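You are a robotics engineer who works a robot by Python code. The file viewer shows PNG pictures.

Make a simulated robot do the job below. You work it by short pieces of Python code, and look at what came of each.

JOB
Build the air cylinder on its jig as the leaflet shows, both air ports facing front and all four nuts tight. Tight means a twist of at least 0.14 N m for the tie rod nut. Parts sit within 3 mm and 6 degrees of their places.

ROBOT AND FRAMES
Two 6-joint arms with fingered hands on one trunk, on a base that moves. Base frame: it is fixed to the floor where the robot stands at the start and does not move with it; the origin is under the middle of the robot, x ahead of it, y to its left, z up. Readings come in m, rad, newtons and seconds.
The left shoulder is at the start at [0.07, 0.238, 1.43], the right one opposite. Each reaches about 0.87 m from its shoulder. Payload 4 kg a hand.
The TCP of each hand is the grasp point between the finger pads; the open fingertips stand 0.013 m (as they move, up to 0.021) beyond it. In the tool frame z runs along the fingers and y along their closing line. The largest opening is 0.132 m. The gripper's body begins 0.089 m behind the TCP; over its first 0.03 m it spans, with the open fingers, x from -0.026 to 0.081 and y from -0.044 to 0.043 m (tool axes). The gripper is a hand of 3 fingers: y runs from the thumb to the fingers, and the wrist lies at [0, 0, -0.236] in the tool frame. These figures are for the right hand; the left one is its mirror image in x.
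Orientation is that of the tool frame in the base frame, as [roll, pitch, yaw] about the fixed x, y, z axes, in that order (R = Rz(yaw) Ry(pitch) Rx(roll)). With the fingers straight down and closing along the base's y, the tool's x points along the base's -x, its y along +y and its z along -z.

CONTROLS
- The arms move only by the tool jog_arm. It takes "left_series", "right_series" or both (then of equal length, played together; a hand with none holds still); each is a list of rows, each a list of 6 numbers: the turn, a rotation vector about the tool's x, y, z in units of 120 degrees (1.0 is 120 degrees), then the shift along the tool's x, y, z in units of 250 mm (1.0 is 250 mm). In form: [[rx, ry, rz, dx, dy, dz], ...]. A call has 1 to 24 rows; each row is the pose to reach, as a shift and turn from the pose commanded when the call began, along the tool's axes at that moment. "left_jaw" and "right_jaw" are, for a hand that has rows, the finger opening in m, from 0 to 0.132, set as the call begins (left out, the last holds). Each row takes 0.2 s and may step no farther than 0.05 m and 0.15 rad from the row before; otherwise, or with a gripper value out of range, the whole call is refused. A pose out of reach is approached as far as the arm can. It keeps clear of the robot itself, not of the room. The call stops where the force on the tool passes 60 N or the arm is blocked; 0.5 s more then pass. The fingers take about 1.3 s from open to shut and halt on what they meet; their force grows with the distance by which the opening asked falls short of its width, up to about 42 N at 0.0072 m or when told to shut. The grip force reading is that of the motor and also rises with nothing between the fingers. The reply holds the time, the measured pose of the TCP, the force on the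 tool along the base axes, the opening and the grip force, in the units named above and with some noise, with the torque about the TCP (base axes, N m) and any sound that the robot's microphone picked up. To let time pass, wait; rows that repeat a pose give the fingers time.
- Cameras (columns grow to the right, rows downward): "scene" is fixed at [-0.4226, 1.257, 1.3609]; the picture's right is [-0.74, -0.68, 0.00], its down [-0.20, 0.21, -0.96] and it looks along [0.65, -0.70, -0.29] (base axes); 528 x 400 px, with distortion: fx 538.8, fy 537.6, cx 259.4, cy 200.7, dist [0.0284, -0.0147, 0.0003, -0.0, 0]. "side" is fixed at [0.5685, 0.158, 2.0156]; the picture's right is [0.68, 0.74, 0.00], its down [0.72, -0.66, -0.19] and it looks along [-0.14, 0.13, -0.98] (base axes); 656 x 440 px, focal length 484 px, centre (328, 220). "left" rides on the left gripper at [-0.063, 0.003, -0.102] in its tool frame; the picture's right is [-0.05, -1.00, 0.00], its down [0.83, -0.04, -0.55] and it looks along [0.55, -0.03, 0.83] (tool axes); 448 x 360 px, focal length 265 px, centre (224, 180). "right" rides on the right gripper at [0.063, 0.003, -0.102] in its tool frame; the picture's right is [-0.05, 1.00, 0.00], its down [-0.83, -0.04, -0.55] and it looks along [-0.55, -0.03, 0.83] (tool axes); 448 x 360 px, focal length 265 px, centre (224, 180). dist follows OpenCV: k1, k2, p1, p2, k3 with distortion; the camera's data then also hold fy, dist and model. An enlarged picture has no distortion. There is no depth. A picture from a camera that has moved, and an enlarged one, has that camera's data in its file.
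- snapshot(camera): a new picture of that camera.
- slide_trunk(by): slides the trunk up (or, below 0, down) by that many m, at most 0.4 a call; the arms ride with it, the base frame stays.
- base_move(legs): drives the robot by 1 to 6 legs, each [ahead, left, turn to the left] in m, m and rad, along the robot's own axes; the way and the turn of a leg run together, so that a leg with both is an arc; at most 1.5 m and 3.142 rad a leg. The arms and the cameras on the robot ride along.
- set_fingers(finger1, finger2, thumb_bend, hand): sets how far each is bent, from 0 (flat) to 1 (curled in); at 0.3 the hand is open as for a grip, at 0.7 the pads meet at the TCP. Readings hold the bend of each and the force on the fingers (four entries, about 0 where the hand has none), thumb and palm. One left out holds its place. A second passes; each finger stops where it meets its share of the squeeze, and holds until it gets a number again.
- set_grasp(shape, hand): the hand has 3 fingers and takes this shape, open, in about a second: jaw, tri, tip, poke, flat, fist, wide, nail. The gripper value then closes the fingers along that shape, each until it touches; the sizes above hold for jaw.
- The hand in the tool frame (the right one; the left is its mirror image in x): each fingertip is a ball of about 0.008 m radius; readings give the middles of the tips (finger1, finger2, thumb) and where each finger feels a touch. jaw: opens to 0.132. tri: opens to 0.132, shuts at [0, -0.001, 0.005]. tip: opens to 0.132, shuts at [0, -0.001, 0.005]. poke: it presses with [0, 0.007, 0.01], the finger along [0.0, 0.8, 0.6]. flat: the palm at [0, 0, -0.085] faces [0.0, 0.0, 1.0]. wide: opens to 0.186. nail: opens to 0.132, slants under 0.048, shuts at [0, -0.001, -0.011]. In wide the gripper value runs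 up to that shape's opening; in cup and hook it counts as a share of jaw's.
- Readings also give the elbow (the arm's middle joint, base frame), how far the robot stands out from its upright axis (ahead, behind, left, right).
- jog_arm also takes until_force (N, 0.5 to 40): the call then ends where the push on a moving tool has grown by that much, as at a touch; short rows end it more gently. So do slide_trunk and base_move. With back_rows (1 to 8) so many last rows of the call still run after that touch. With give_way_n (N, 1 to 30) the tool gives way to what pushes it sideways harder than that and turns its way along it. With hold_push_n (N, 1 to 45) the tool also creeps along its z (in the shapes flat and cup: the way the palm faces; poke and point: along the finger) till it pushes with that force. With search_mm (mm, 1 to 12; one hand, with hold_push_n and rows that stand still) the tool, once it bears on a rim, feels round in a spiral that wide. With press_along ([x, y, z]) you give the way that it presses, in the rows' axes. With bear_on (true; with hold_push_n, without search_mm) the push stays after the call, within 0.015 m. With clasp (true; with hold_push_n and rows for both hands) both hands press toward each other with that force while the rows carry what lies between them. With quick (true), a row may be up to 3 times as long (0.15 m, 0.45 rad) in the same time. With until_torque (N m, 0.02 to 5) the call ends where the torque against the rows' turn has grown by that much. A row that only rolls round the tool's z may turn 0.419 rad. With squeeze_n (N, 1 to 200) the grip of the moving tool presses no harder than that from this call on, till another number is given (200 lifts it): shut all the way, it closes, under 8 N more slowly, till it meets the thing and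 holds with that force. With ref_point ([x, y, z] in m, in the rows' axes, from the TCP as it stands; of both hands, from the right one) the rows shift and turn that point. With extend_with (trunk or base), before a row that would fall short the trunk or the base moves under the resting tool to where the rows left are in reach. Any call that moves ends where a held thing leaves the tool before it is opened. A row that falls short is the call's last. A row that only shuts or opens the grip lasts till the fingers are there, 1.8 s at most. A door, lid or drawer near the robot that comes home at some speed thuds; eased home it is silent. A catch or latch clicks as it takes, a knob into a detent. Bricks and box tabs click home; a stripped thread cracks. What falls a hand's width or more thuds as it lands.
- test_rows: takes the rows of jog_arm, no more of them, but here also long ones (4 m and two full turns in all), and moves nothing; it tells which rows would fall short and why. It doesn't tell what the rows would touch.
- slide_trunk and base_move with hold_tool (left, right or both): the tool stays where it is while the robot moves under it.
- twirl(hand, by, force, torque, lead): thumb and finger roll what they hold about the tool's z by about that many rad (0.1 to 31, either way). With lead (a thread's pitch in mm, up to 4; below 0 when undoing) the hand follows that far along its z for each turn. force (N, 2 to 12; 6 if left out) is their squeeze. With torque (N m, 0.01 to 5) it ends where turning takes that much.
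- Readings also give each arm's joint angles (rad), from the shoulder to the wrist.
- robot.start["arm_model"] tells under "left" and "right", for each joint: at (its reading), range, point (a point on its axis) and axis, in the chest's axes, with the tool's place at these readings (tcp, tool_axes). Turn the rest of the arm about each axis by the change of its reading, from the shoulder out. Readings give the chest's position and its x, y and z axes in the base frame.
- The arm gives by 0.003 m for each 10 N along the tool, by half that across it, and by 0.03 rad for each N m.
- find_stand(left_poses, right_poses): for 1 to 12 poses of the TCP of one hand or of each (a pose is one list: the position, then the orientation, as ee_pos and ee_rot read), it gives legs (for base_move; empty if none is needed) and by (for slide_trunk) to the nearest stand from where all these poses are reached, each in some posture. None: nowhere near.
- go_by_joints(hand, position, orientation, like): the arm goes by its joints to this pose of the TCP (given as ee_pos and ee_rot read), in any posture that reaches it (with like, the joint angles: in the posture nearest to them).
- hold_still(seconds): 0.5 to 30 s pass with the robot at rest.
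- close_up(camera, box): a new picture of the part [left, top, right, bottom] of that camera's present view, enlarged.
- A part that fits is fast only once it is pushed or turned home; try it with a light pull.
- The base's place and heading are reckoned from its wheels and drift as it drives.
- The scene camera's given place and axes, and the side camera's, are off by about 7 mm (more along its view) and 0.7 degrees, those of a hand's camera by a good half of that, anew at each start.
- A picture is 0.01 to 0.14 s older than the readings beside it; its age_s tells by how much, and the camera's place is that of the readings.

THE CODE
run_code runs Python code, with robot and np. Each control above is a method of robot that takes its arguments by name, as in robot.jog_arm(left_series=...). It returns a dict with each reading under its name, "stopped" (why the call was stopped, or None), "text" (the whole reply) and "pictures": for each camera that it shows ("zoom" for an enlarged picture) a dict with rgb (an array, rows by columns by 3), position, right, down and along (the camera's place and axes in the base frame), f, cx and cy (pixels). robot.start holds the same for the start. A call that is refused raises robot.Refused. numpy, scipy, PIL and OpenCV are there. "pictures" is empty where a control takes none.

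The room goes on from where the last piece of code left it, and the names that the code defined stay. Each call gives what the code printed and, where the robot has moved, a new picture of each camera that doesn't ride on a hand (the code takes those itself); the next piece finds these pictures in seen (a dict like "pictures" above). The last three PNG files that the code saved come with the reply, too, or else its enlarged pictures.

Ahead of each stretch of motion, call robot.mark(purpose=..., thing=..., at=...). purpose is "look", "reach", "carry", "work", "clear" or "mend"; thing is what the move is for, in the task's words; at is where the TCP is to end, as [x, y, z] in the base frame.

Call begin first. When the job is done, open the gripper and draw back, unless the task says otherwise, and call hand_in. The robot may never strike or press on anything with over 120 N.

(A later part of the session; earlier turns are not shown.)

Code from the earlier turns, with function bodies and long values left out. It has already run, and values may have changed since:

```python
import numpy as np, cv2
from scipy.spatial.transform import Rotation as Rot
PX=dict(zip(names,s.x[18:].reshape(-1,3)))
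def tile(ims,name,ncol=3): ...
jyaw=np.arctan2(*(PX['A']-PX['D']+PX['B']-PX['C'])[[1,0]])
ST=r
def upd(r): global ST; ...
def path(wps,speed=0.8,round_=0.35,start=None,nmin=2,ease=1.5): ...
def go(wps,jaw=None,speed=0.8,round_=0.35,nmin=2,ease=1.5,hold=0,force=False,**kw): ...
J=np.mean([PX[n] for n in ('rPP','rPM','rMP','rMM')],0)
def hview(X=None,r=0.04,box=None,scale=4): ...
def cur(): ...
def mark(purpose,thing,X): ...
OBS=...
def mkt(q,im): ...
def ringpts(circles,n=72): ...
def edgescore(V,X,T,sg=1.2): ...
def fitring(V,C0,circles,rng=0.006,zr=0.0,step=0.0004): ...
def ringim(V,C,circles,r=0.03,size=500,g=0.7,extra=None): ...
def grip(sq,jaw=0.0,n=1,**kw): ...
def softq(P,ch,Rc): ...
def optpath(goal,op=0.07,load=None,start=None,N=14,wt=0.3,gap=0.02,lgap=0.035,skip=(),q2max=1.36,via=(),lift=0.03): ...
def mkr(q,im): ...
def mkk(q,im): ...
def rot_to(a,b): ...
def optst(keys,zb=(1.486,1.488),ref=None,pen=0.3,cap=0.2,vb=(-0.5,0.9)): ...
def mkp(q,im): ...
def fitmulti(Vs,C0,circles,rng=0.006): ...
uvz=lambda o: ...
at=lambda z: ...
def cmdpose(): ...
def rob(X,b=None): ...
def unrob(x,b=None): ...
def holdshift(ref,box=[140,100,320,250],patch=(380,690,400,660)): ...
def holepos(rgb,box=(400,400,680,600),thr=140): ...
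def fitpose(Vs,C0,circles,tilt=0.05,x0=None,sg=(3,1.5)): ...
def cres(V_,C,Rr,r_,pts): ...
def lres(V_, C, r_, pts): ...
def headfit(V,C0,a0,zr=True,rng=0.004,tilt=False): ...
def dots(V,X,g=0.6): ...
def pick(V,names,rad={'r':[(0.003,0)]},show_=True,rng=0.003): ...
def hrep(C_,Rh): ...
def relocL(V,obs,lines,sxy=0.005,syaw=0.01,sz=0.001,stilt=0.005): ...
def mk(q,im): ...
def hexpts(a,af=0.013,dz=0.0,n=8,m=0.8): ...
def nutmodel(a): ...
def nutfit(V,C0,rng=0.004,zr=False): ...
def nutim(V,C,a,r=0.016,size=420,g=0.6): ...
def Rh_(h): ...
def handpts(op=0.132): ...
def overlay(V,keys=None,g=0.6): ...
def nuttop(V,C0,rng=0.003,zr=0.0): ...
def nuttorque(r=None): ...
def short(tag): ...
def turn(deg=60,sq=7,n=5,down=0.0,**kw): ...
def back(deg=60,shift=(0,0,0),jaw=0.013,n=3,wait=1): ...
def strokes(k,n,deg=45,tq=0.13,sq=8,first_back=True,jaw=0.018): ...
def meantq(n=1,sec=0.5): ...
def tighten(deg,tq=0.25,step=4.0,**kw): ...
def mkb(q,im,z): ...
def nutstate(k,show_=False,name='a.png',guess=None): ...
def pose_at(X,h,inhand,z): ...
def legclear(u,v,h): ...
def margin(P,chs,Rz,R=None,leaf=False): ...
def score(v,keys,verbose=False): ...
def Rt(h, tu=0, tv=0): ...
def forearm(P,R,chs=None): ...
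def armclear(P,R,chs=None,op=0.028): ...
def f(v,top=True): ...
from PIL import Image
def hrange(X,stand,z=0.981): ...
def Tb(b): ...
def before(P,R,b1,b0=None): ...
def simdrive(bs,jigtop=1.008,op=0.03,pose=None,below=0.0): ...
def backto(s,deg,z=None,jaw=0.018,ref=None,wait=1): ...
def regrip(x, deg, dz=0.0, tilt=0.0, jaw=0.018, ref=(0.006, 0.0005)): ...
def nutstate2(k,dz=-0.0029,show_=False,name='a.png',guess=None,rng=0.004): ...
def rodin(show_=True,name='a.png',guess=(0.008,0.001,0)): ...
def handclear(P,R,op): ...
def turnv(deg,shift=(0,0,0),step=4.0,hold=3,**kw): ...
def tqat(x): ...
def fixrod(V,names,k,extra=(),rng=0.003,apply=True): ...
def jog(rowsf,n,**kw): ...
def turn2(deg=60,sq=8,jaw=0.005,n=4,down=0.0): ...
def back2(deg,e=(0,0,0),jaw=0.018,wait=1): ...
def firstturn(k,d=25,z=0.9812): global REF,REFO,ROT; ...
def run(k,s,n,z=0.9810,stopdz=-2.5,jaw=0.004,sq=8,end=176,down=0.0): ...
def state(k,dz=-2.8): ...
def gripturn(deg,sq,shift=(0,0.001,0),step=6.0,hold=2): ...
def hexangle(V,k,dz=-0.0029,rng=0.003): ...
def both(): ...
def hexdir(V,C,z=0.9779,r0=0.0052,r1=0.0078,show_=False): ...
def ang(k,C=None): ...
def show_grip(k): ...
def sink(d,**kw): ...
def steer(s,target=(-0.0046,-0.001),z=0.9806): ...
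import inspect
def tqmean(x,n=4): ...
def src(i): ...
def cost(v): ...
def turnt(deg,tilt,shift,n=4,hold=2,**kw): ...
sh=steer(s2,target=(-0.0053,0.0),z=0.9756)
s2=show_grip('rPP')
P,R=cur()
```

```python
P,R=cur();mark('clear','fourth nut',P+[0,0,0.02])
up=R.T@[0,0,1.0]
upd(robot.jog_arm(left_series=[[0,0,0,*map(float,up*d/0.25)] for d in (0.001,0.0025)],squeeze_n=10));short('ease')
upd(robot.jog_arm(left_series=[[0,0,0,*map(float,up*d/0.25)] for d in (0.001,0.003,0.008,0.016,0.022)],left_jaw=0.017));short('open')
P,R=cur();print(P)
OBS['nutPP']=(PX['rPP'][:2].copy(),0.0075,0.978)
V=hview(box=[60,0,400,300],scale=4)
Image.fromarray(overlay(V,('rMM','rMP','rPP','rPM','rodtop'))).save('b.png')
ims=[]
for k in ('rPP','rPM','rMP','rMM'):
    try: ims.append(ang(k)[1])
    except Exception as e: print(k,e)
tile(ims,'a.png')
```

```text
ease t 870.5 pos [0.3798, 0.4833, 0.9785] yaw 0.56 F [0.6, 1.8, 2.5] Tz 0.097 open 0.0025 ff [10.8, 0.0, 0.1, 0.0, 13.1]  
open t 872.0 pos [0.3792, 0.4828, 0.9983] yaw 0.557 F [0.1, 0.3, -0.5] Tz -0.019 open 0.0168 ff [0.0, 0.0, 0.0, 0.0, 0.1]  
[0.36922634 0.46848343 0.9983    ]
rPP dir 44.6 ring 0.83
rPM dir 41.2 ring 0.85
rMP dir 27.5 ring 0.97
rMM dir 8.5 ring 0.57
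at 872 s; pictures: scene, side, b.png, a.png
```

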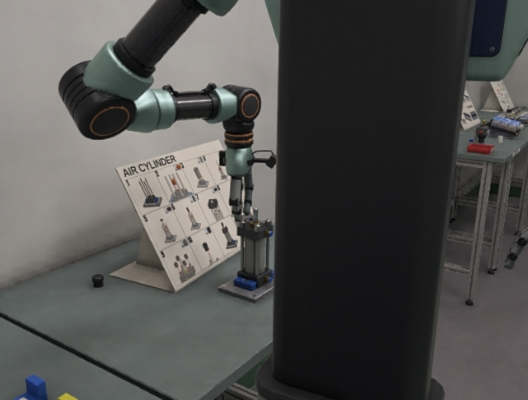

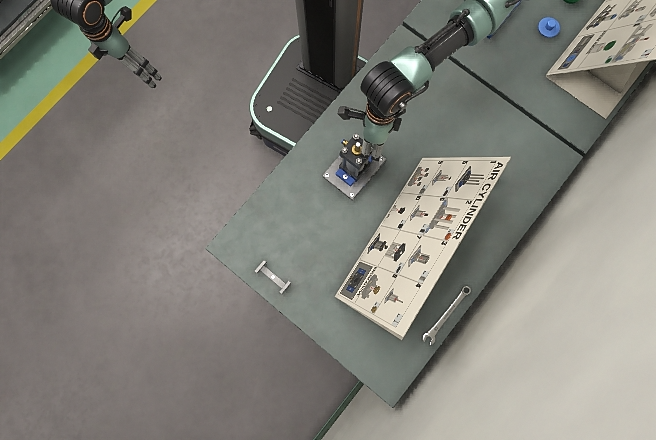

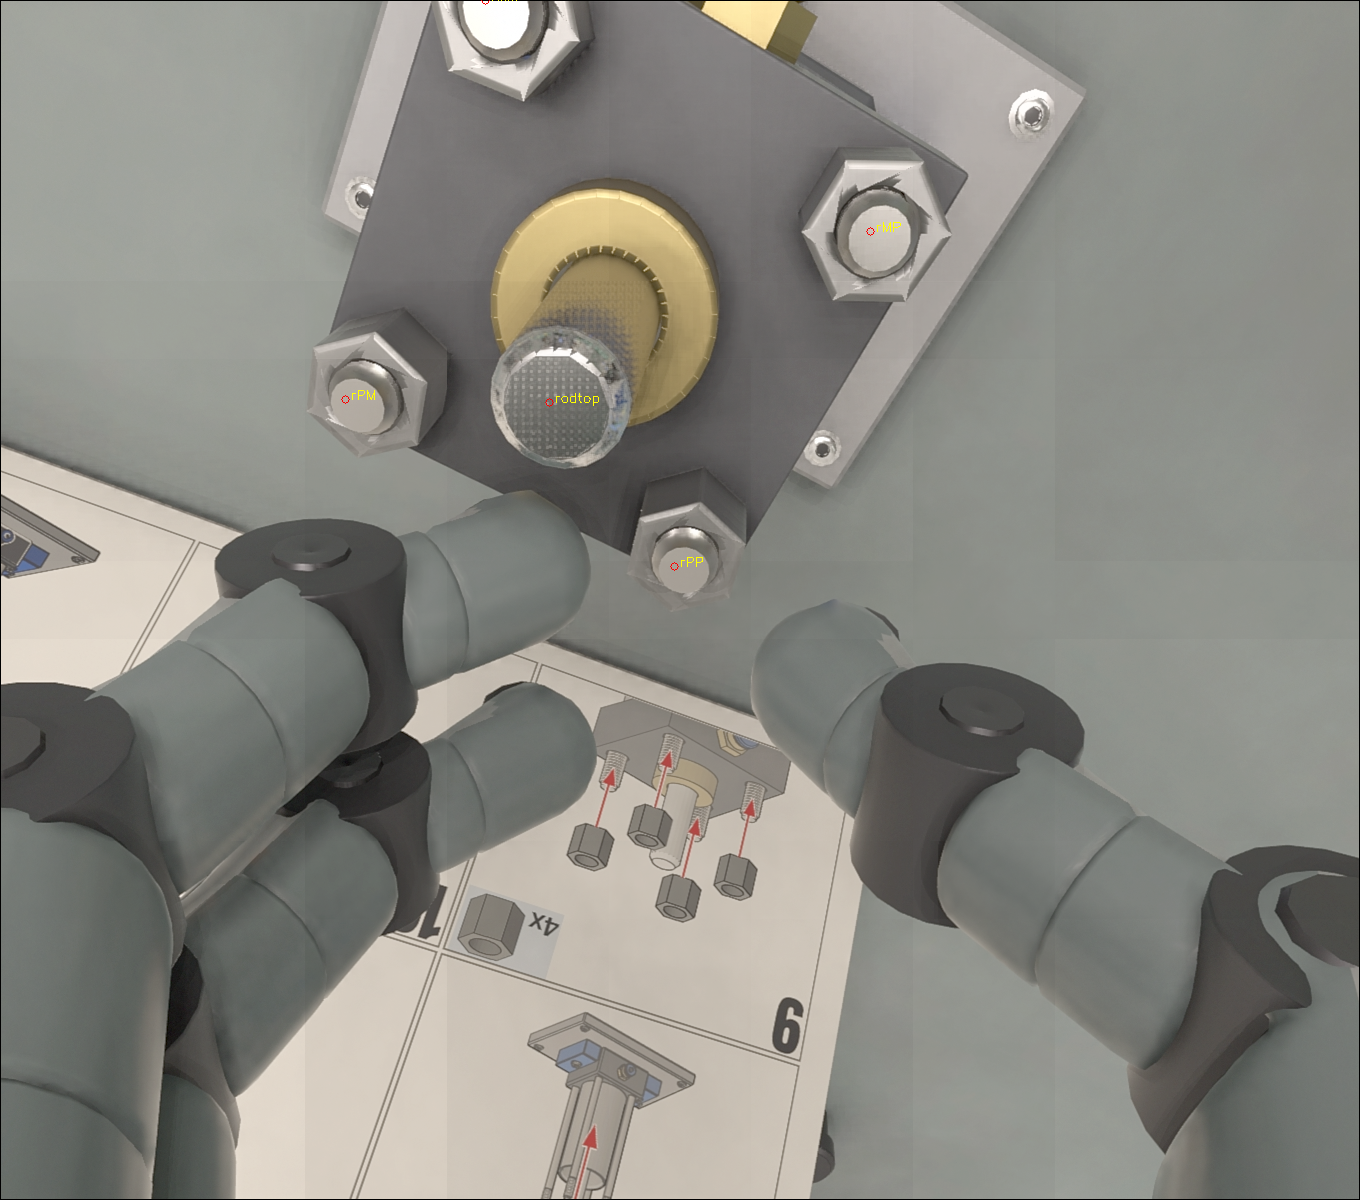

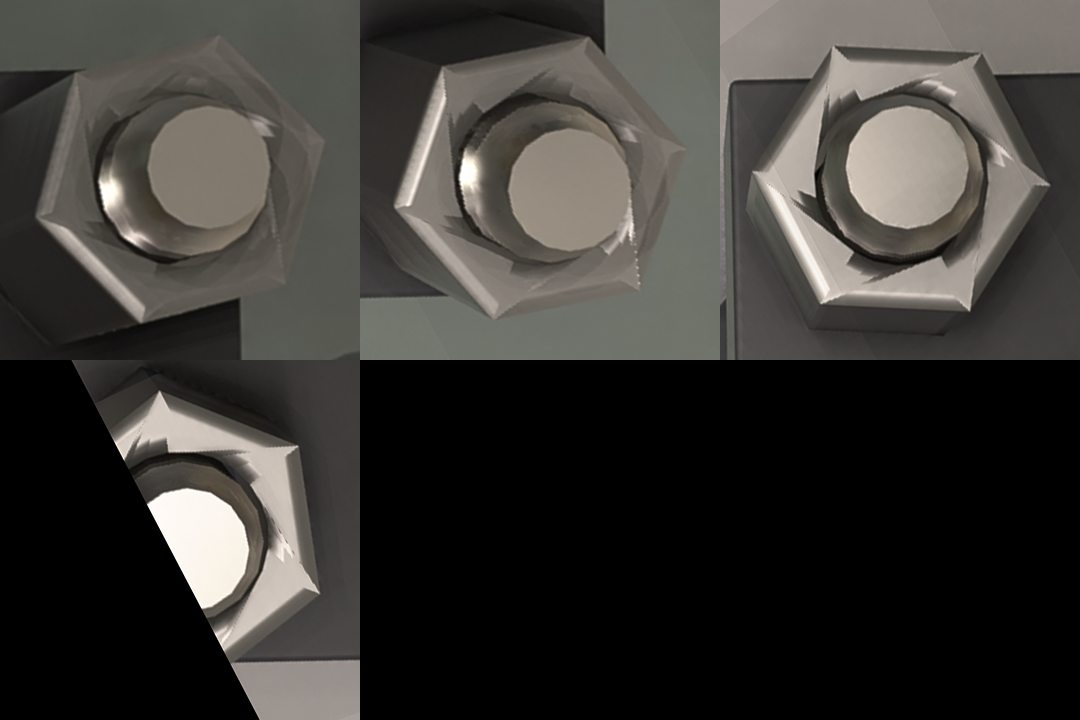

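```python
OO={'rMM':-135,'rMP':-225,'rPM':-45,'rPP':45}
def npose(C,h,z,tilt=-4.5,x=(-0.0052,0.0)):
    R=Rh_(h)@Rot.from_rotvec([np.radians(tilt),0,0]).as_matrix();v=R@np.r_[x,0];zz=(z-0.976+v[2])/-R[2,2]
    return np.r_[C[:2],0.976]-R@np.r_[x,zz],R
def orbit(o0,o1,ph0,ph1,z=1.0,n=4,tilt=-4.5):
    out=[]
    for t in np.linspace(0,1,n+1)[1:]:
        o=o0+(o1-o0)*t;C=J[:2]+0.0362*np.array([np.cos(np.radians(o)+jyaw),np.sin(np.radians(o)+jyaw)])
        out.append(npose(C,o+ph0+(ph1-ph0)*t-360,z,tilt))
    return out
P,R=cur();P0,R0_=npose(PX['rPP'],45+159.3-360,P[2]);print((P0-P)*1000,Rot.from_matrix(R.T@R0_).as_rotvec())
print({k:(round(float(np.degrees(np.arctan2(*(PX[k]-J)[1::-1])-jyaw)),1),round(float(np.linalg.norm((PX[k]-J)[:2])),4)) for k in OO})
hh=-45+201-360
wps=orbit(45,-45,159,201,z=1.001)[:-1]+[npose(PX['rPM'],hh,0.999),npose(PX['rPM'],hh,0.991)]
pp=path(wps,0.6,0.3);print(len(pp));print(np.array([handclear(*p_,0.022) for p_ in pp]).T)
print([armclear(*p_) for p_ in pp[::3]])
```

```text
[-0.79568267 -0.05301268  0.        ] [ 0.00304003 -0.0063218   0.00377028]
{'rMM': (-134.7, 0.0289), 'rMP': (135.5, 0.029), 'rPM': (-44.7, 0.029), 'rPP': (45.3, 0.029)}
12
[[0.009  0.0121 0.015  0.0168 0.0181 0.0196 0.0207 0.0221 0.0219 0.0207 0.0201 0.0193]
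 [0.0141 0.0166 0.0191 0.0205 0.0214 0.0224 0.0232 0.0242 0.0238 0.0222 0.0171 0.0147]
 [0.035  0.037  0.0389 0.0389 0.0377 0.0364 0.0344 0.0324 0.0288 0.0237 0.0177 0.0155]
 [0.0307 0.0355 0.0404 0.0435 0.0455 0.0474 0.0486 0.0497 0.0492 0.0469 0.0443 0.0436]
 [0.0084 0.0081 0.009  0.0093 0.0094 0.0103 0.0116 0.0136 0.0145 0.0141 0.0128 0.0121]
 [0.0111 0.0107 0.0107 0.0097 0.0085 0.0081 0.008  0.008  0.0079 0.0081 0.0066 0.0053]]
[{'q': [-0.39, 0.76, 0.0, 2.08, 0.64, -1.49, 0.58], 'ok': True, 'leafH': 0.1508, 'leafA': 0.2337, 'wall': 0.3869}, {'q': [-0.36, 0.8, 0.0, 2.03, 0.72, -1.47, 0.31], 'ok': True, 'leafH': 0.147, 'leafA': 0.2232, 'wall': 0.3696}, {'q': [-0.28, 0.75, 0.0, 1.98, 0.71, -1.51, 0.02], 'ok': True, 'leafH': 0.1526, 'leafA': 0.2177, 'wall': 0.3656}, {'q': [-0.22, 0.68, 0.0, 1.95, 0.68, -1.57, -0.27], 'ok': True, 'leafH': 0.157, 'leafA': 0.2191, 'wall': 0.3741}]
at 872 s; pictures: none, as the robot has not moved
```

```python
def orbit(o0,o1,ph0,ph1,z=1.0,n=4,tilt=-4.5,rad=0.031):
    out=[]
    for t in np.linspace(0,1,n+1)[1:]:
        o=o0+(o1-o0)*t;C=J[:2]+rad*np.array([np.cos(np.radians(o)+jyaw),np.sin(np.radians(o)+jyaw)])
        out.append(npose(C,o+ph0+(ph1-ph0)*t-360,z,tilt))
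    return out
wps=orbit(45,-45,159,201,z=1.002)[:-1]+[npose(PX['rPM'],hh,1.000),npose(PX['rPM'],hh,0.991)]
print(np.array([handclear(*p_,0.022) for p_ in path(wps,0.6,0.3)]).min(0))
mark('reach','second nut (second round)',npose(PX['rPM'],hh,0.981)[0])
r=go(wps,jaw=0.022,speed=0.6,round_=0.3,squeeze_n=8)
def state_at(k,dz=-2.8):
    P,R=cur();g=R.T@(np.r_[PX[k][:2],0.981]-P)
    s=nutstate2(k,dz=dz/1000,rng=0.003,guess=g*[1,1,0]);return s
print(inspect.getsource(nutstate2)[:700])
s=state_at('rPM');ims=[s['im']]
for k in ('rPM','rPP','rMP','rMM'):
    try: ims.append(ang(k)[1])
    except Exception as e: print(k,e)
tile(ims,'a.png')
```

```text
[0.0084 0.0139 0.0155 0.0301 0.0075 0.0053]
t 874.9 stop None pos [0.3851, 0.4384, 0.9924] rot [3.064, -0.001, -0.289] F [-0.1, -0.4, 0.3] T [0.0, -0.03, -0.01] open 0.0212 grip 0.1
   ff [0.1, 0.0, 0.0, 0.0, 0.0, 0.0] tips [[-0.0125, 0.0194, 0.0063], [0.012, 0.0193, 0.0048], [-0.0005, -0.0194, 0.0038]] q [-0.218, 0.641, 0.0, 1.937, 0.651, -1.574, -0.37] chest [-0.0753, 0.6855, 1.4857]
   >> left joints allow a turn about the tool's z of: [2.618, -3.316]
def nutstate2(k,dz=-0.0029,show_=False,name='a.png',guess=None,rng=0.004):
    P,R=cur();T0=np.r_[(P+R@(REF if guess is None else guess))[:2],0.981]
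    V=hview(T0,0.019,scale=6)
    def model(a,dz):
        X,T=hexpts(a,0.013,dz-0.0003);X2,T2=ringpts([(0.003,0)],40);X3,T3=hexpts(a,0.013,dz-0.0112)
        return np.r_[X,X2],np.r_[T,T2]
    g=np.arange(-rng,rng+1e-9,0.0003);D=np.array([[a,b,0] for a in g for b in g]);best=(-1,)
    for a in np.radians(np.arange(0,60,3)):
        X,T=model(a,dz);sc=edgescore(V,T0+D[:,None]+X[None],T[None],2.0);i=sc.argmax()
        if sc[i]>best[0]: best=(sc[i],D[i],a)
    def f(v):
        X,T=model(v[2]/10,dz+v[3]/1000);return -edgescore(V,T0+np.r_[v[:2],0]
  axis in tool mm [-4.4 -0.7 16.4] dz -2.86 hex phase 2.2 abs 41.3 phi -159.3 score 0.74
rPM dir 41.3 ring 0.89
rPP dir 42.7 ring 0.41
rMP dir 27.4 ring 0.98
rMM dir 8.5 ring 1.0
at 875 s; pictures: scene, side, a.png
```

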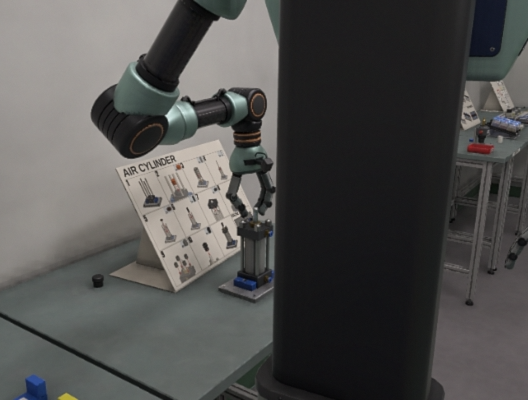

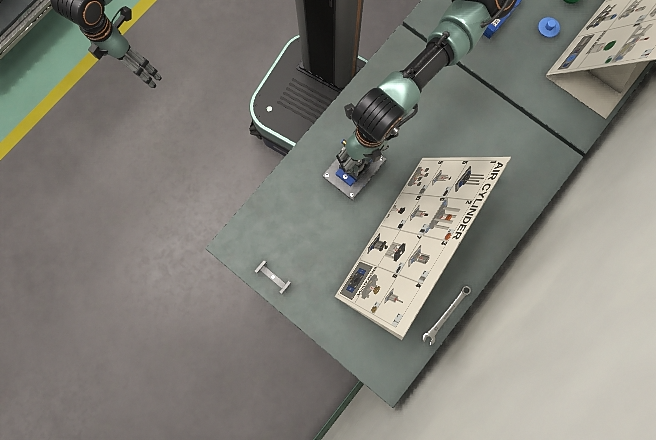

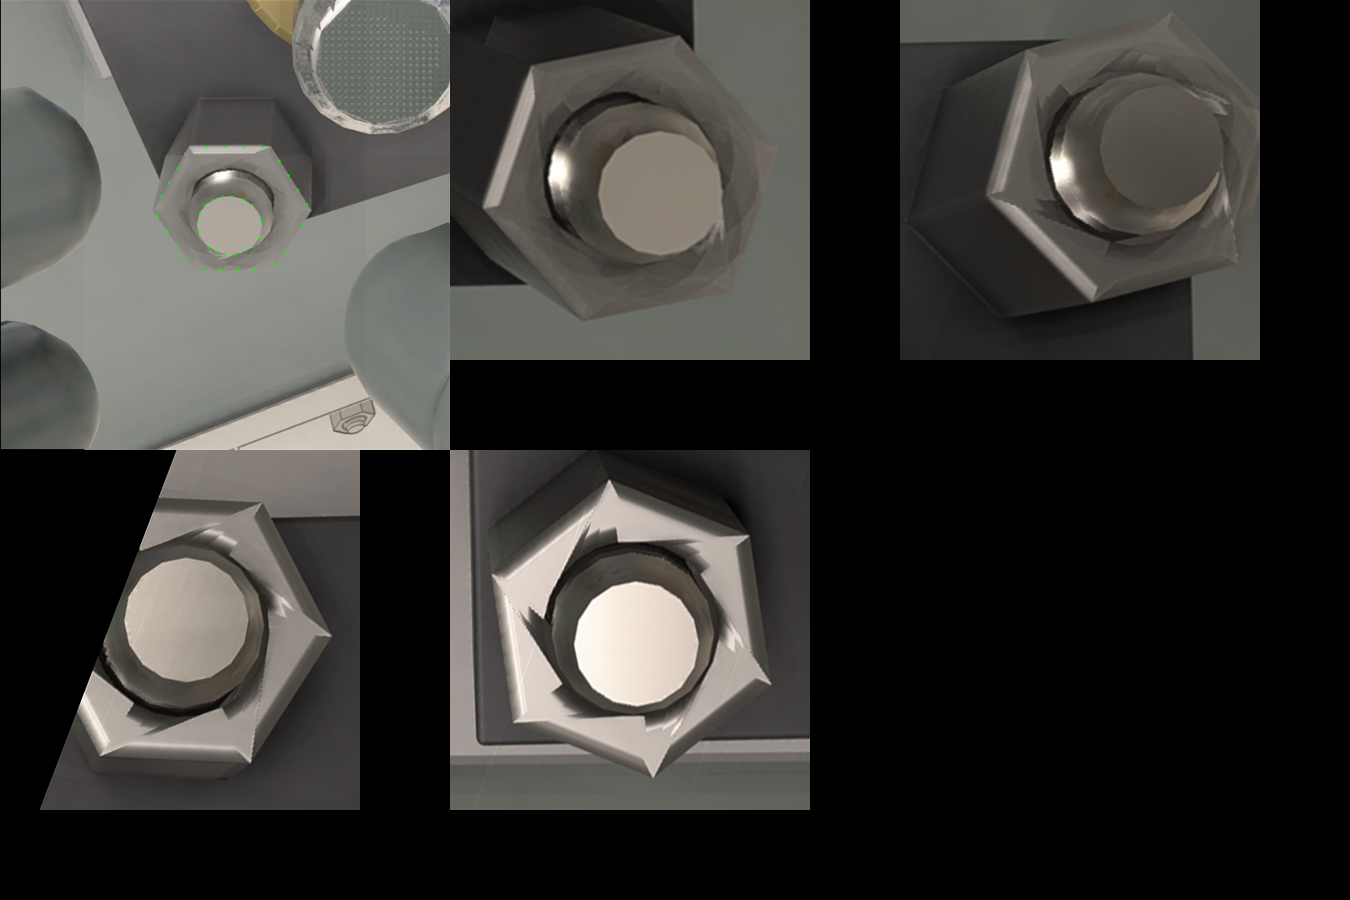

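```python
def lower_on(s,z=0.9816,target=(-0.0053,-0.0002),deg=0.0):
    P,R=cur();Pc,Rc_=cmdpose();dn=R.T@[0,0,-1.0]
    x=s['x']-dn*(s['x'][2]/dn[2])*0   # nut axis point at z=0.976 in the tool frame
    xc=x-R.T@(Pc-P);d=Pc[2]-z
    xf=xc-dn*d;sh=dn*d+np.r_[xf[:2]-target,0];print('  shift mm',(sh*1000).round(1))
    a=dn*deg/120
    return [[float(v) for v in np.r_[a*min(1,2*t),(dn*d*t+(sh-dn*d)*min(1,2*t))/0.25]] for t in (0.35,0.7,0.92,1.0)]
rows=lower_on(s,z=0.9816)
upd(robot.jog_arm(left_series=rows));short('down')
s=state('rPM');ims=[s['im']];print(cur()[0],ST.get('left_touch'));Pc,Rc_=cmdpose()
if ST.get('left_touch') is None and abs(ST['left_force'][2])<2 and cur()[0][2]>0.9805 and -0.0066<s['x'][0]<-0.0042:
    upd(robot.jog_arm(left_series=[[0,0,0,0,0,0]]*2,left_jaw=0.002,squeeze_n=8));short('soft')
    s2=show_grip('rPM');ims.append(s2['im'])
tile(ims,'a.png')
```

```text
cmd-meas mm [ 1.2 -0.7  0.3] mrad [-3.7 -1.6 -1.2] rms 0.76
  shift mm [-0.5 -0.9 11. ]
down t 875.9 pos [0.3859, 0.4366, 0.9824] yaw -0.287 F [-0.6, 0.1, -0.5] Tz 0.01 open 0.0212 ff [0.0, 0.1, 0.0, 0.0, 0.1]  
  axis in tool mm [-5.8 -0.   6.4] dz -2.91 hex phase 2.4 abs 41.6 phi -159.2 score 0.74
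   torque 0.01 
[0.37647599 0.42236648 0.9824    ] None
cmd-meas mm [-0.   1.2 -0.4] mrad [-3.6 -2.  -2.9] rms 0.72
soft t 877.4 pos [0.3859, 0.4368, 0.9825] yaw -0.287 F [-0.1, 1.2, 0.0] Tz 0.016 open 0.0043 ff [3.0, 0.0, 0.1, 0.0, 3.4]  
  axis in tool mm [-5.8  0.1  6.5] dz -2.98 hex phase 1.9 abs 41.1 phi -159.2 score 0.75
   torque 0.017 
   tips [[-0.0119, 0.0117, 0.0055], [0.0117, 0.0051, 0.0038], [0.0001, -0.0125, 0.0036]] z [0.9779, 0.9791, 0.9779] [[-0.0088, 0.0065, 0.006], None, [-0.0027, -0.0045, 0.0046]]
at 877 s; pictures: scene, side, a.png
```

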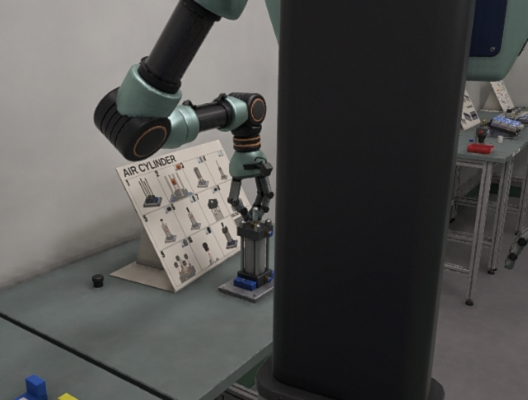

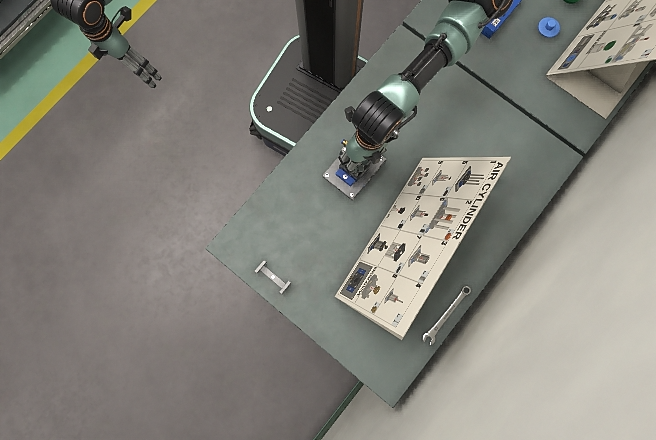

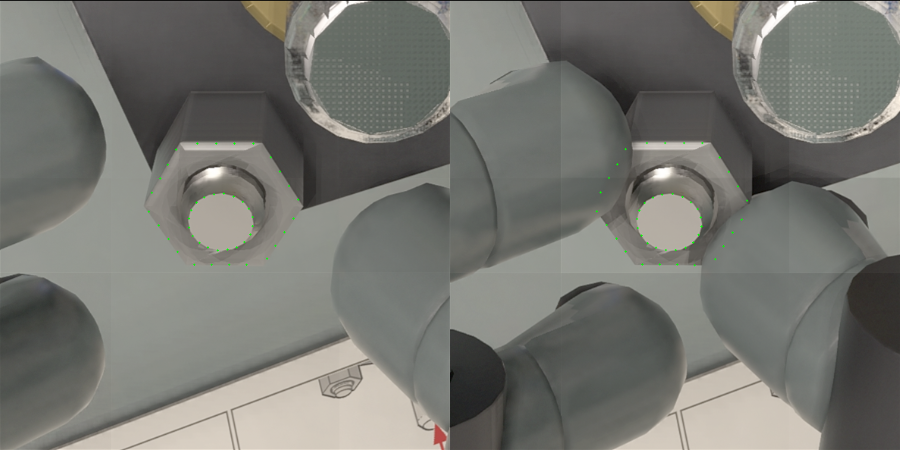

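```python
mark('work','second nut: tighten it again',np.r_[PX['rPM'][:2],0.980])
sh=steer(s2,target=(-0.0052,-0.0002),z=0.9791);print(sh)
turnv(4,shift=sh,step=1.4,hold=2,squeeze_n=14)
s2=show_grip('rPM');tile([s2['im']],'a.png');print(ST.get('left_mean force'))
```

```text
cmd-meas mm [-0.1  0.9 -0.8] mrad [-2.2 -1.9 -3.6] rms 0.75
   nut from cmd [-5.4  1. ] cmd z 0.9817
[-0.00023788  0.00095676  0.00262396]
 turnv t 878.6 pos [0.3864, 0.4379, 0.9807] yaw -0.36 F [1.4, 1.7, 3.8] Tz 0.041 open 0.0044 ff [8.7, 0.1, 0.1, 0.0, 12.3]  
  axis in tool mm [-5.9  0.8  4.8] dz -3.0 hex phase 5.6 abs 40.6 phi -163.3 score 0.76
   torque 0.042 
   tips [[-0.0119, 0.011, 0.0049], [0.0118, -0.0003, 0.001], [-0.0008, -0.0099, 0.0027]] z [0.9767, 0.9797, 0.9773] [[-0.0105, 0.0062, 0.0054], None, [-0.0022, -0.0054, 0.0042]]
[1.44, 2.09, 3.9]
at 879 s; pictures: scene, side, a.png
```

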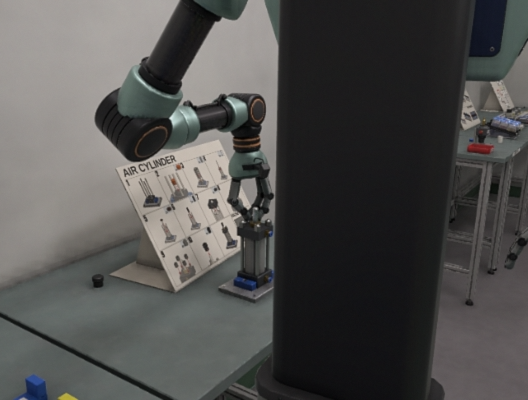

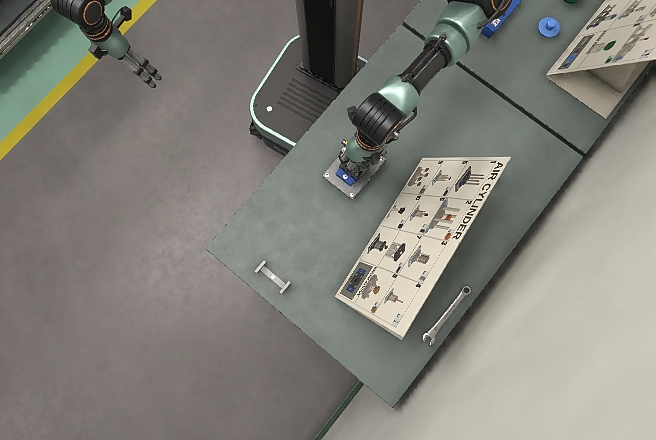

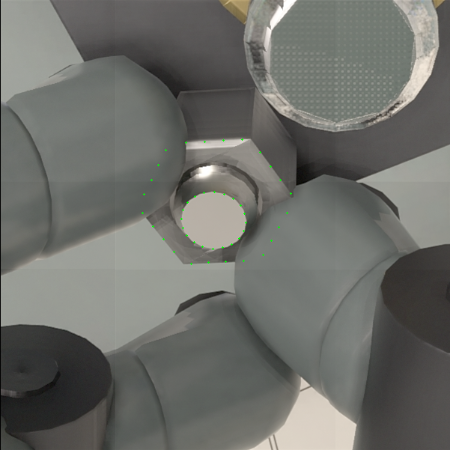

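```python
sh=steer(s2,target=(-0.0052,-0.0002),z=0.9776);print(sh)
turnv(5.5,shift=sh,step=1.4,hold=2,squeeze_n=23)
s2=show_grip('rPM');tile([s2['im']],'a.png');print(ST.get('left_mean force'))
```

```text
cmd-meas mm [-1.2 -1.7 -1.4] mrad [-6.9 -2.5  0.2] rms 0.84
   nut from cmd [-5.4 -1.1] cmd z 0.9793
[-0.00018084 -0.00105526  0.00165349]
 turnv t 879.9 pos [0.387, 0.4371, 0.9792] yaw -0.454 F [3.5, 1.1, 5.5] Tz 0.124 open 0.004 ff [14.0, 0.0, 0.1, 0.1, 20.5]  
  axis in tool mm [-6.1  1.4  3.3] dz -3.04 hex phase 5.5 abs 35.2 phi -168.7 score 0.74
   torque 0.121 
   tips [[-0.012, 0.0113, 0.0047], [0.0115, -0.0027, -0.0002], [-0.0008, -0.0099, 0.0027]] z [0.9753, 0.9793, 0.9757] [[-0.0098, 0.0073, 0.0054], None, [-0.001, -0.0044, 0.0025]]
[2.43, 1.78, 6.2]
at 880 s; pictures: scene, side, a.png
```

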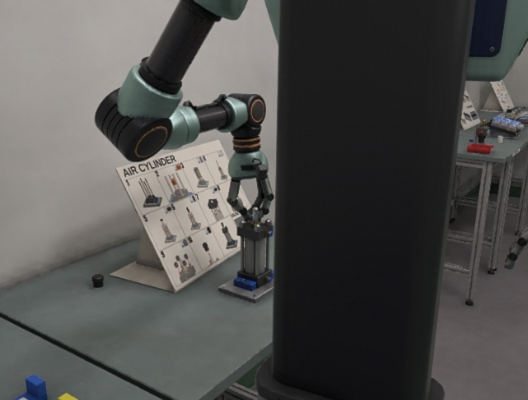

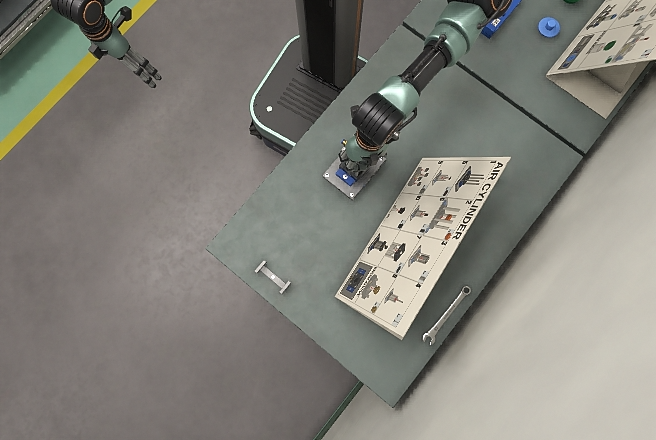

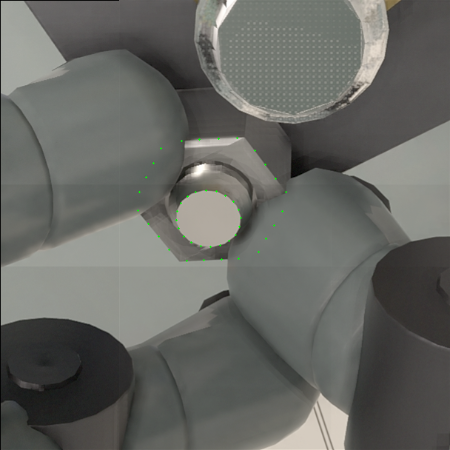

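```python
sh=steer(s2,target=(-0.0053,-0.0002),z=0.9779);print(sh)
turnv(6.5,shift=sh,step=1.6,hold=2,squeeze_n=29)
s2=show_grip('rPM');tile([s2['im']],'a.png');print(ST.get('left_mean force'))
```

```text
cmd-meas mm [-2.2 -0.6 -1.6] mrad [-0.   2.4 -2. ] rms 0.8
   nut from cmd [-4.4  0. ] cmd z 0.9776
[ 0.00094927  0.00022395 -0.00025164]
 turnv t 881.4 pos [0.3864, 0.436, 0.98] yaw -0.568 F [3.2, 3.2, 6.8] Tz 0.124 open 0.0041 ff [17.5, 0.1, 0.0, 0.1, 27.3]  
  axis in tool mm [-5.6  1.5  4.1] dz -3.02 hex phase 6.8 abs 29.9 phi -175.3 score 0.72
   torque 0.123 
   tips [[-0.012, 0.0113, 0.0047], [0.0119, -0.0049, -0.0004], [-0.001, -0.0088, 0.0028]] z [0.9761, 0.9801, 0.9765] [[-0.0104, 0.0068, 0.0051], None, [-0.0005, -0.0046, 0.0027]]
[2.86, 3.38, 6.33]
at 881 s; pictures: scene, side, a.png
```

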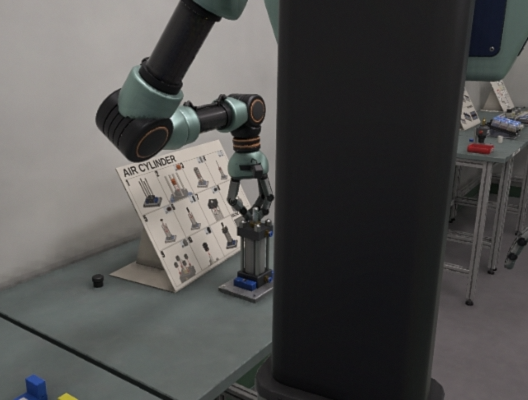

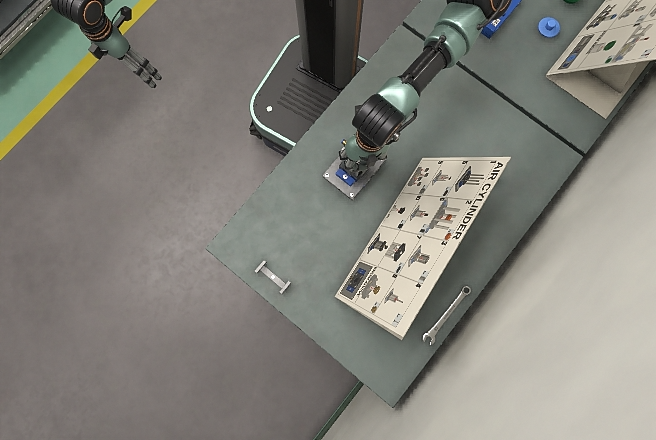

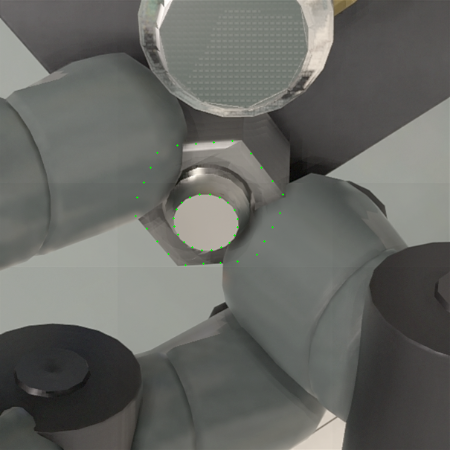

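```python
sh=steer(s2,target=(-0.0053,-0.0002),z=0.977);print(sh)
turnv(7.5,shift=sh,step=1.6,hold=2,squeeze_n=32)
s2=show_grip('rPM');tile([s2['im']],'a.png');print(ST.get('left_mean force'))
```

```text
cmd-meas mm [-1.  -0.9 -2.5] mrad [ 0.4  5.  -2. ] rms 0.91
   nut from cmd [-5.2  0.4] cmd z 0.9775
[0.00009026 0.00057179 0.00045651]
 turnv t 882.9 pos [0.3861, 0.435, 0.9809] yaw -0.696 F [2.8, 5.6, 5.5] Tz 0.134 open 0.0041 ff [19.5, 0.0, 0.0, 0.1, 30.9]  
  axis in tool mm [-5.2  1.4  5. ] dz -3.11 hex phase 11.4 abs 27.2 phi 177.4 score 0.66
   torque 0.134 
   tips [[-0.012, 0.0113, 0.0047], [0.0119, -0.0041, 0.0], [-0.0005, -0.0091, 0.0022]] z [0.9771, 0.9806, 0.978] [[-0.0099, 0.007, 0.0052], None, [-0.0005, -0.0037, 0.003]]
[2.73, 5.32, 6.26]
at 883 s; pictures: scene, side, a.png
```

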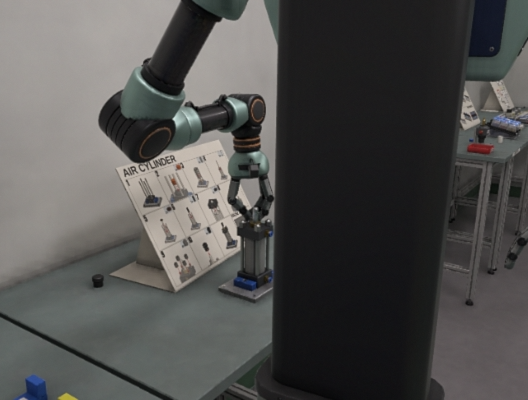

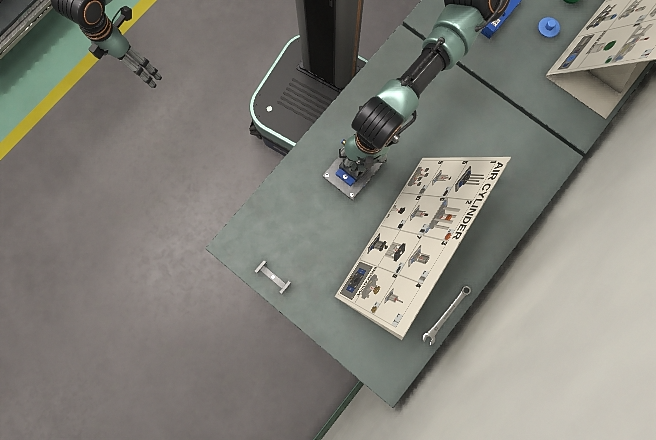

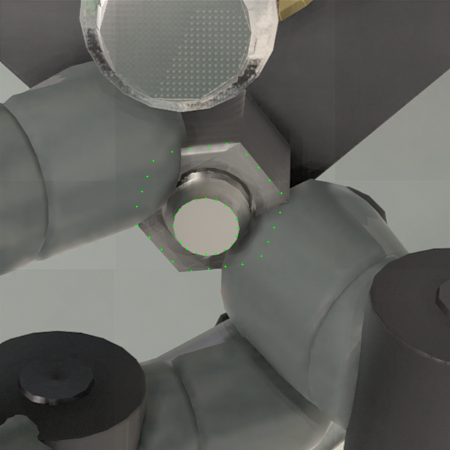

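```python
sh=steer(s2,target=(-0.0053,-0.0002),z=0.9742);print(sh)
turnv(4,shift=sh,step=1.0,hold=2)
s2=show_grip('rPM');tile([s2['im']],'a.png');print(ST.get('left_mean force'))
```

```text
cmd-meas mm [-1.6 -1.2 -3.7] mrad [-9.5 -0.9 -3.7] rms 0.85
   nut from cmd [-4.6 -0.2] cmd z 0.9772
[ 0.00066226 -0.0002612   0.00300139]
 turnv t 884.2 pos [0.3784, 0.4251, 0.9775] yaw -0.746 F [-7.6, -6.1, 0.5] Tz 0.037 open 0.0 ff [9.6, 0.0, 0.0, 0.0, 0.0]  stopped in row 5 (left hand): the held thing left the tool; the commanded pose is now the measured one
  axis in tool mm [-1.7  0.   1.5] dz -2.79 hex phase 27.0 abs 39.9 phi 174.5 score 0.22
   torque 0.074 
   tips [[-0.0118, -0.0016, 0.0028], [0.0115, -0.0164, -0.0041], [-0.0005, 0.0169, -0.0096]] z [0.9745, 0.98, 0.9887] [[-0.0089, -0.004, 0.0066], None, None]
None
at 885 s; pictures: scene, side, a.png
```

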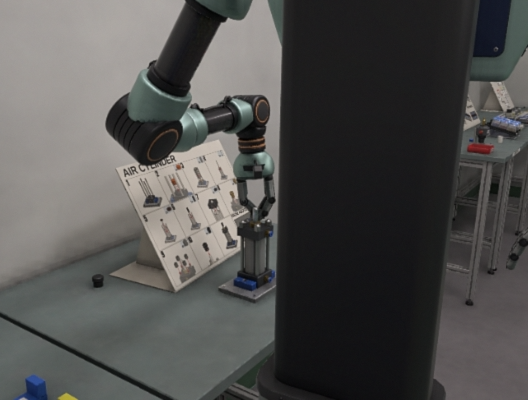

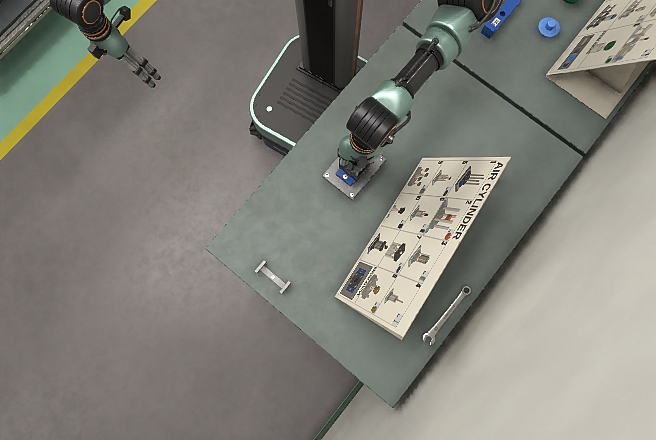

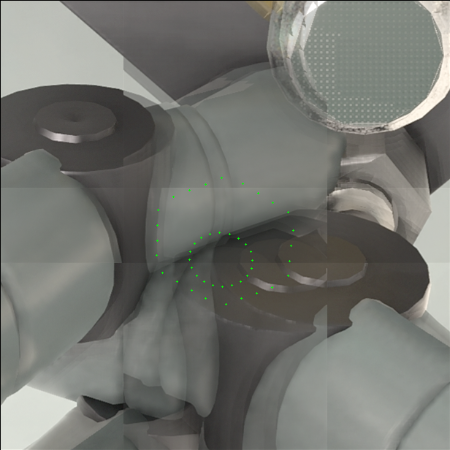

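```python
P,R=cur();mark('mend','second nut',P+[0,0,0.02])
up=R.T@[0,0,1.0]
upd(robot.jog_arm(left_series=[[0,0,0,*map(float,(up*d+[0.0,e,0])/0.25)] for d,e in ((0.001,0.002),(0.006,0.002),(0.014,0.0),(0.021,-0.003))],squeeze_n=3));short('lift')
r=go([npose(PX['rPM'],-45+182-360,0.998)],jaw=0.028,speed=0.4,hold=1,squeeze_n=8)
s=state_at('rPM');ims=[s['im']]
for k in ('rPM','rPP','rMP','rMM'):
    try: ims.append(ang(k)[1])
    except Exception as e: print(k,e)
tile(ims,'a.png')
```

```text
lift t 887.0 pos [0.3843, 0.4298, 0.9946] yaw -0.748 F [0.7, 0.2, -0.1] Tz 0.003 open 0.0 ff [0.1, 0.1, 0.1, 0.1, 0.0]  
t 888.2 stop None pos [0.385, 0.4349, 0.9974] rot [3.064, 0.0, -0.622] F [0.5, -0.1, -0.8] T [0.01, 0.01, 0.0] open 0.0277 grip 0.1
   ff [0.1, 0.0, 0.0, 0.0, 0.0, 0.0] tips [[-0.0117, 0.0223, 0.0048], [0.0118, 0.0217, 0.0051], [-0.0003, -0.0231, 0.0038]] q [-0.195, 0.654, 0.0, 1.925, 0.693, -1.597, -0.702] chest [-0.0767, 0.6847, 1.4866]
   >> left joints allow a turn about the tool's z of: [2.269, -3.665]
  axis in tool mm [-5.5 -1.  21.4] dz -2.89 hex phase 1.8 abs 21.7 phi -178.3 score 0.79
rPM dir 21.5 ring 0.89
rPP dir 45.1 ring 0.64
rMP dir 27.5 ring 0.34
rMM dir 8.6 ring 1.0
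at 888 s; pictures: scene, side, a.png
```

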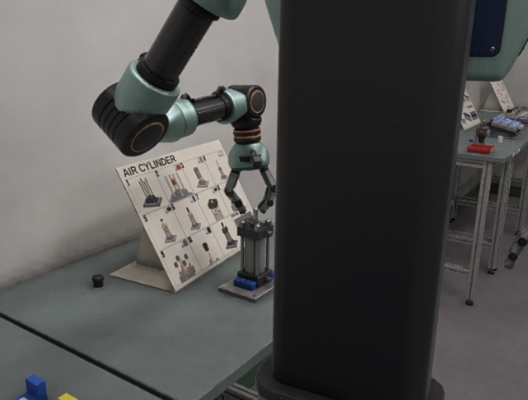

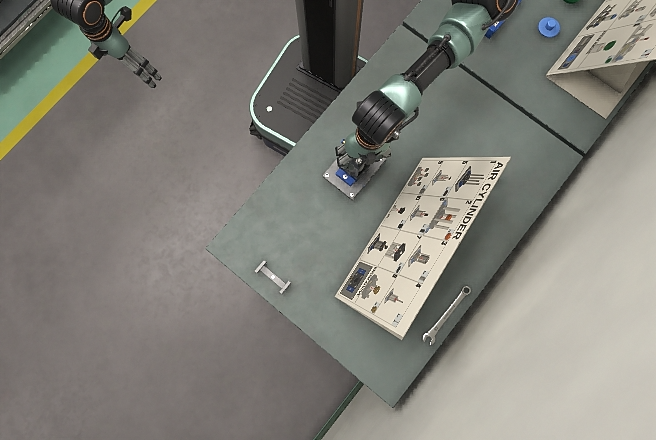

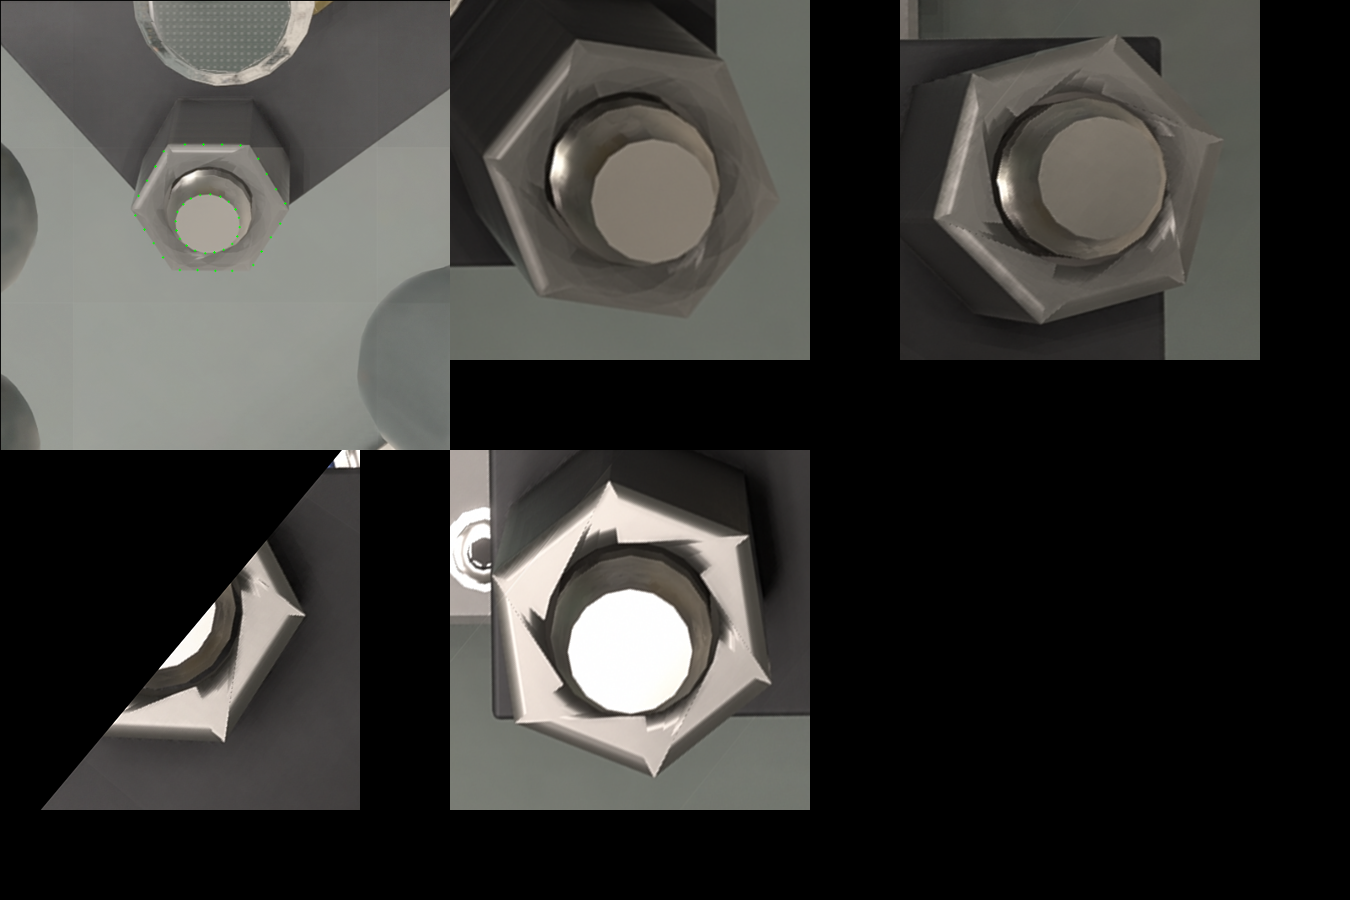

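```python
mark('reach','second nut',npose(PX['rPM'],-45+181-360,0.980)[0])
rows=lower_on(s,z=0.9801,deg=0.5)
upd(robot.jog_arm(left_series=rows,left_jaw=0.022));short('down')
s=state('rPM');ims=[s['im']];print(cur()[0],ST.get('left_touch'));Pc,Rc_=cmdpose()
if ST.get('left_touch') is None and abs(ST['left_force'][2])<2 and cur()[0][2]>0.9793 and -0.0066<s['x'][0]<-0.0042:
    upd(robot.jog_arm(left_series=[[0,0,0,0,0,0]]*2,left_jaw=0.002,squeeze_n=8));short('soft')
    s2=show_grip('rPM');ims.append(s2['im'])
tile(ims,'a.png')
```

```text
cmd-meas mm [0.2 1.9 1.5] mrad [-4.4 -0.1  2.2] rms 0.69
  shift mm [ 0.7  0.8 18.7]
down t 889.3 pos [0.3849, 0.4331, 0.9793] yaw -0.626 F [-0.1, 0.5, 0.2] Tz 0.002 open 0.022 ff [0.1, 0.0, 0.0, 0.0, 0.1]  
  axis in tool mm [-6.  -2.6  3.1] dz -2.89 hex phase 1.9 abs 21.7 phi -178.6 score 0.83
   torque 0.001 
[0.37551774 0.41885482 0.9793    ] None
cmd-meas mm [-0.5  1.1  0.7] mrad [-1.8  0.3 -3. ] rms 0.81
soft t 890.9 pos [0.3838, 0.4331, 0.9802] yaw -0.626 F [0.5, 1.1, 1.2] Tz 0.007 open 0.0063 ff [2.3, 0.1, 0.1, 0.1, 2.9]  
  axis in tool mm [-4.9 -2.1  4. ] dz -3.02 hex phase 1.8 abs 21.6 phi -178.6 score 0.75
   torque 0.005 
   tips [[-0.012, 0.0094, 0.0044], [0.0118, 0.0029, 0.0036], [-0.0005, -0.0149, 0.004]] z [0.9765, 0.9769, 0.975] [[-0.0092, 0.0039, 0.0047], None, [-0.0029, -0.0081, 0.0039]]
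at 891 s; pictures: scene, side, a.png
```

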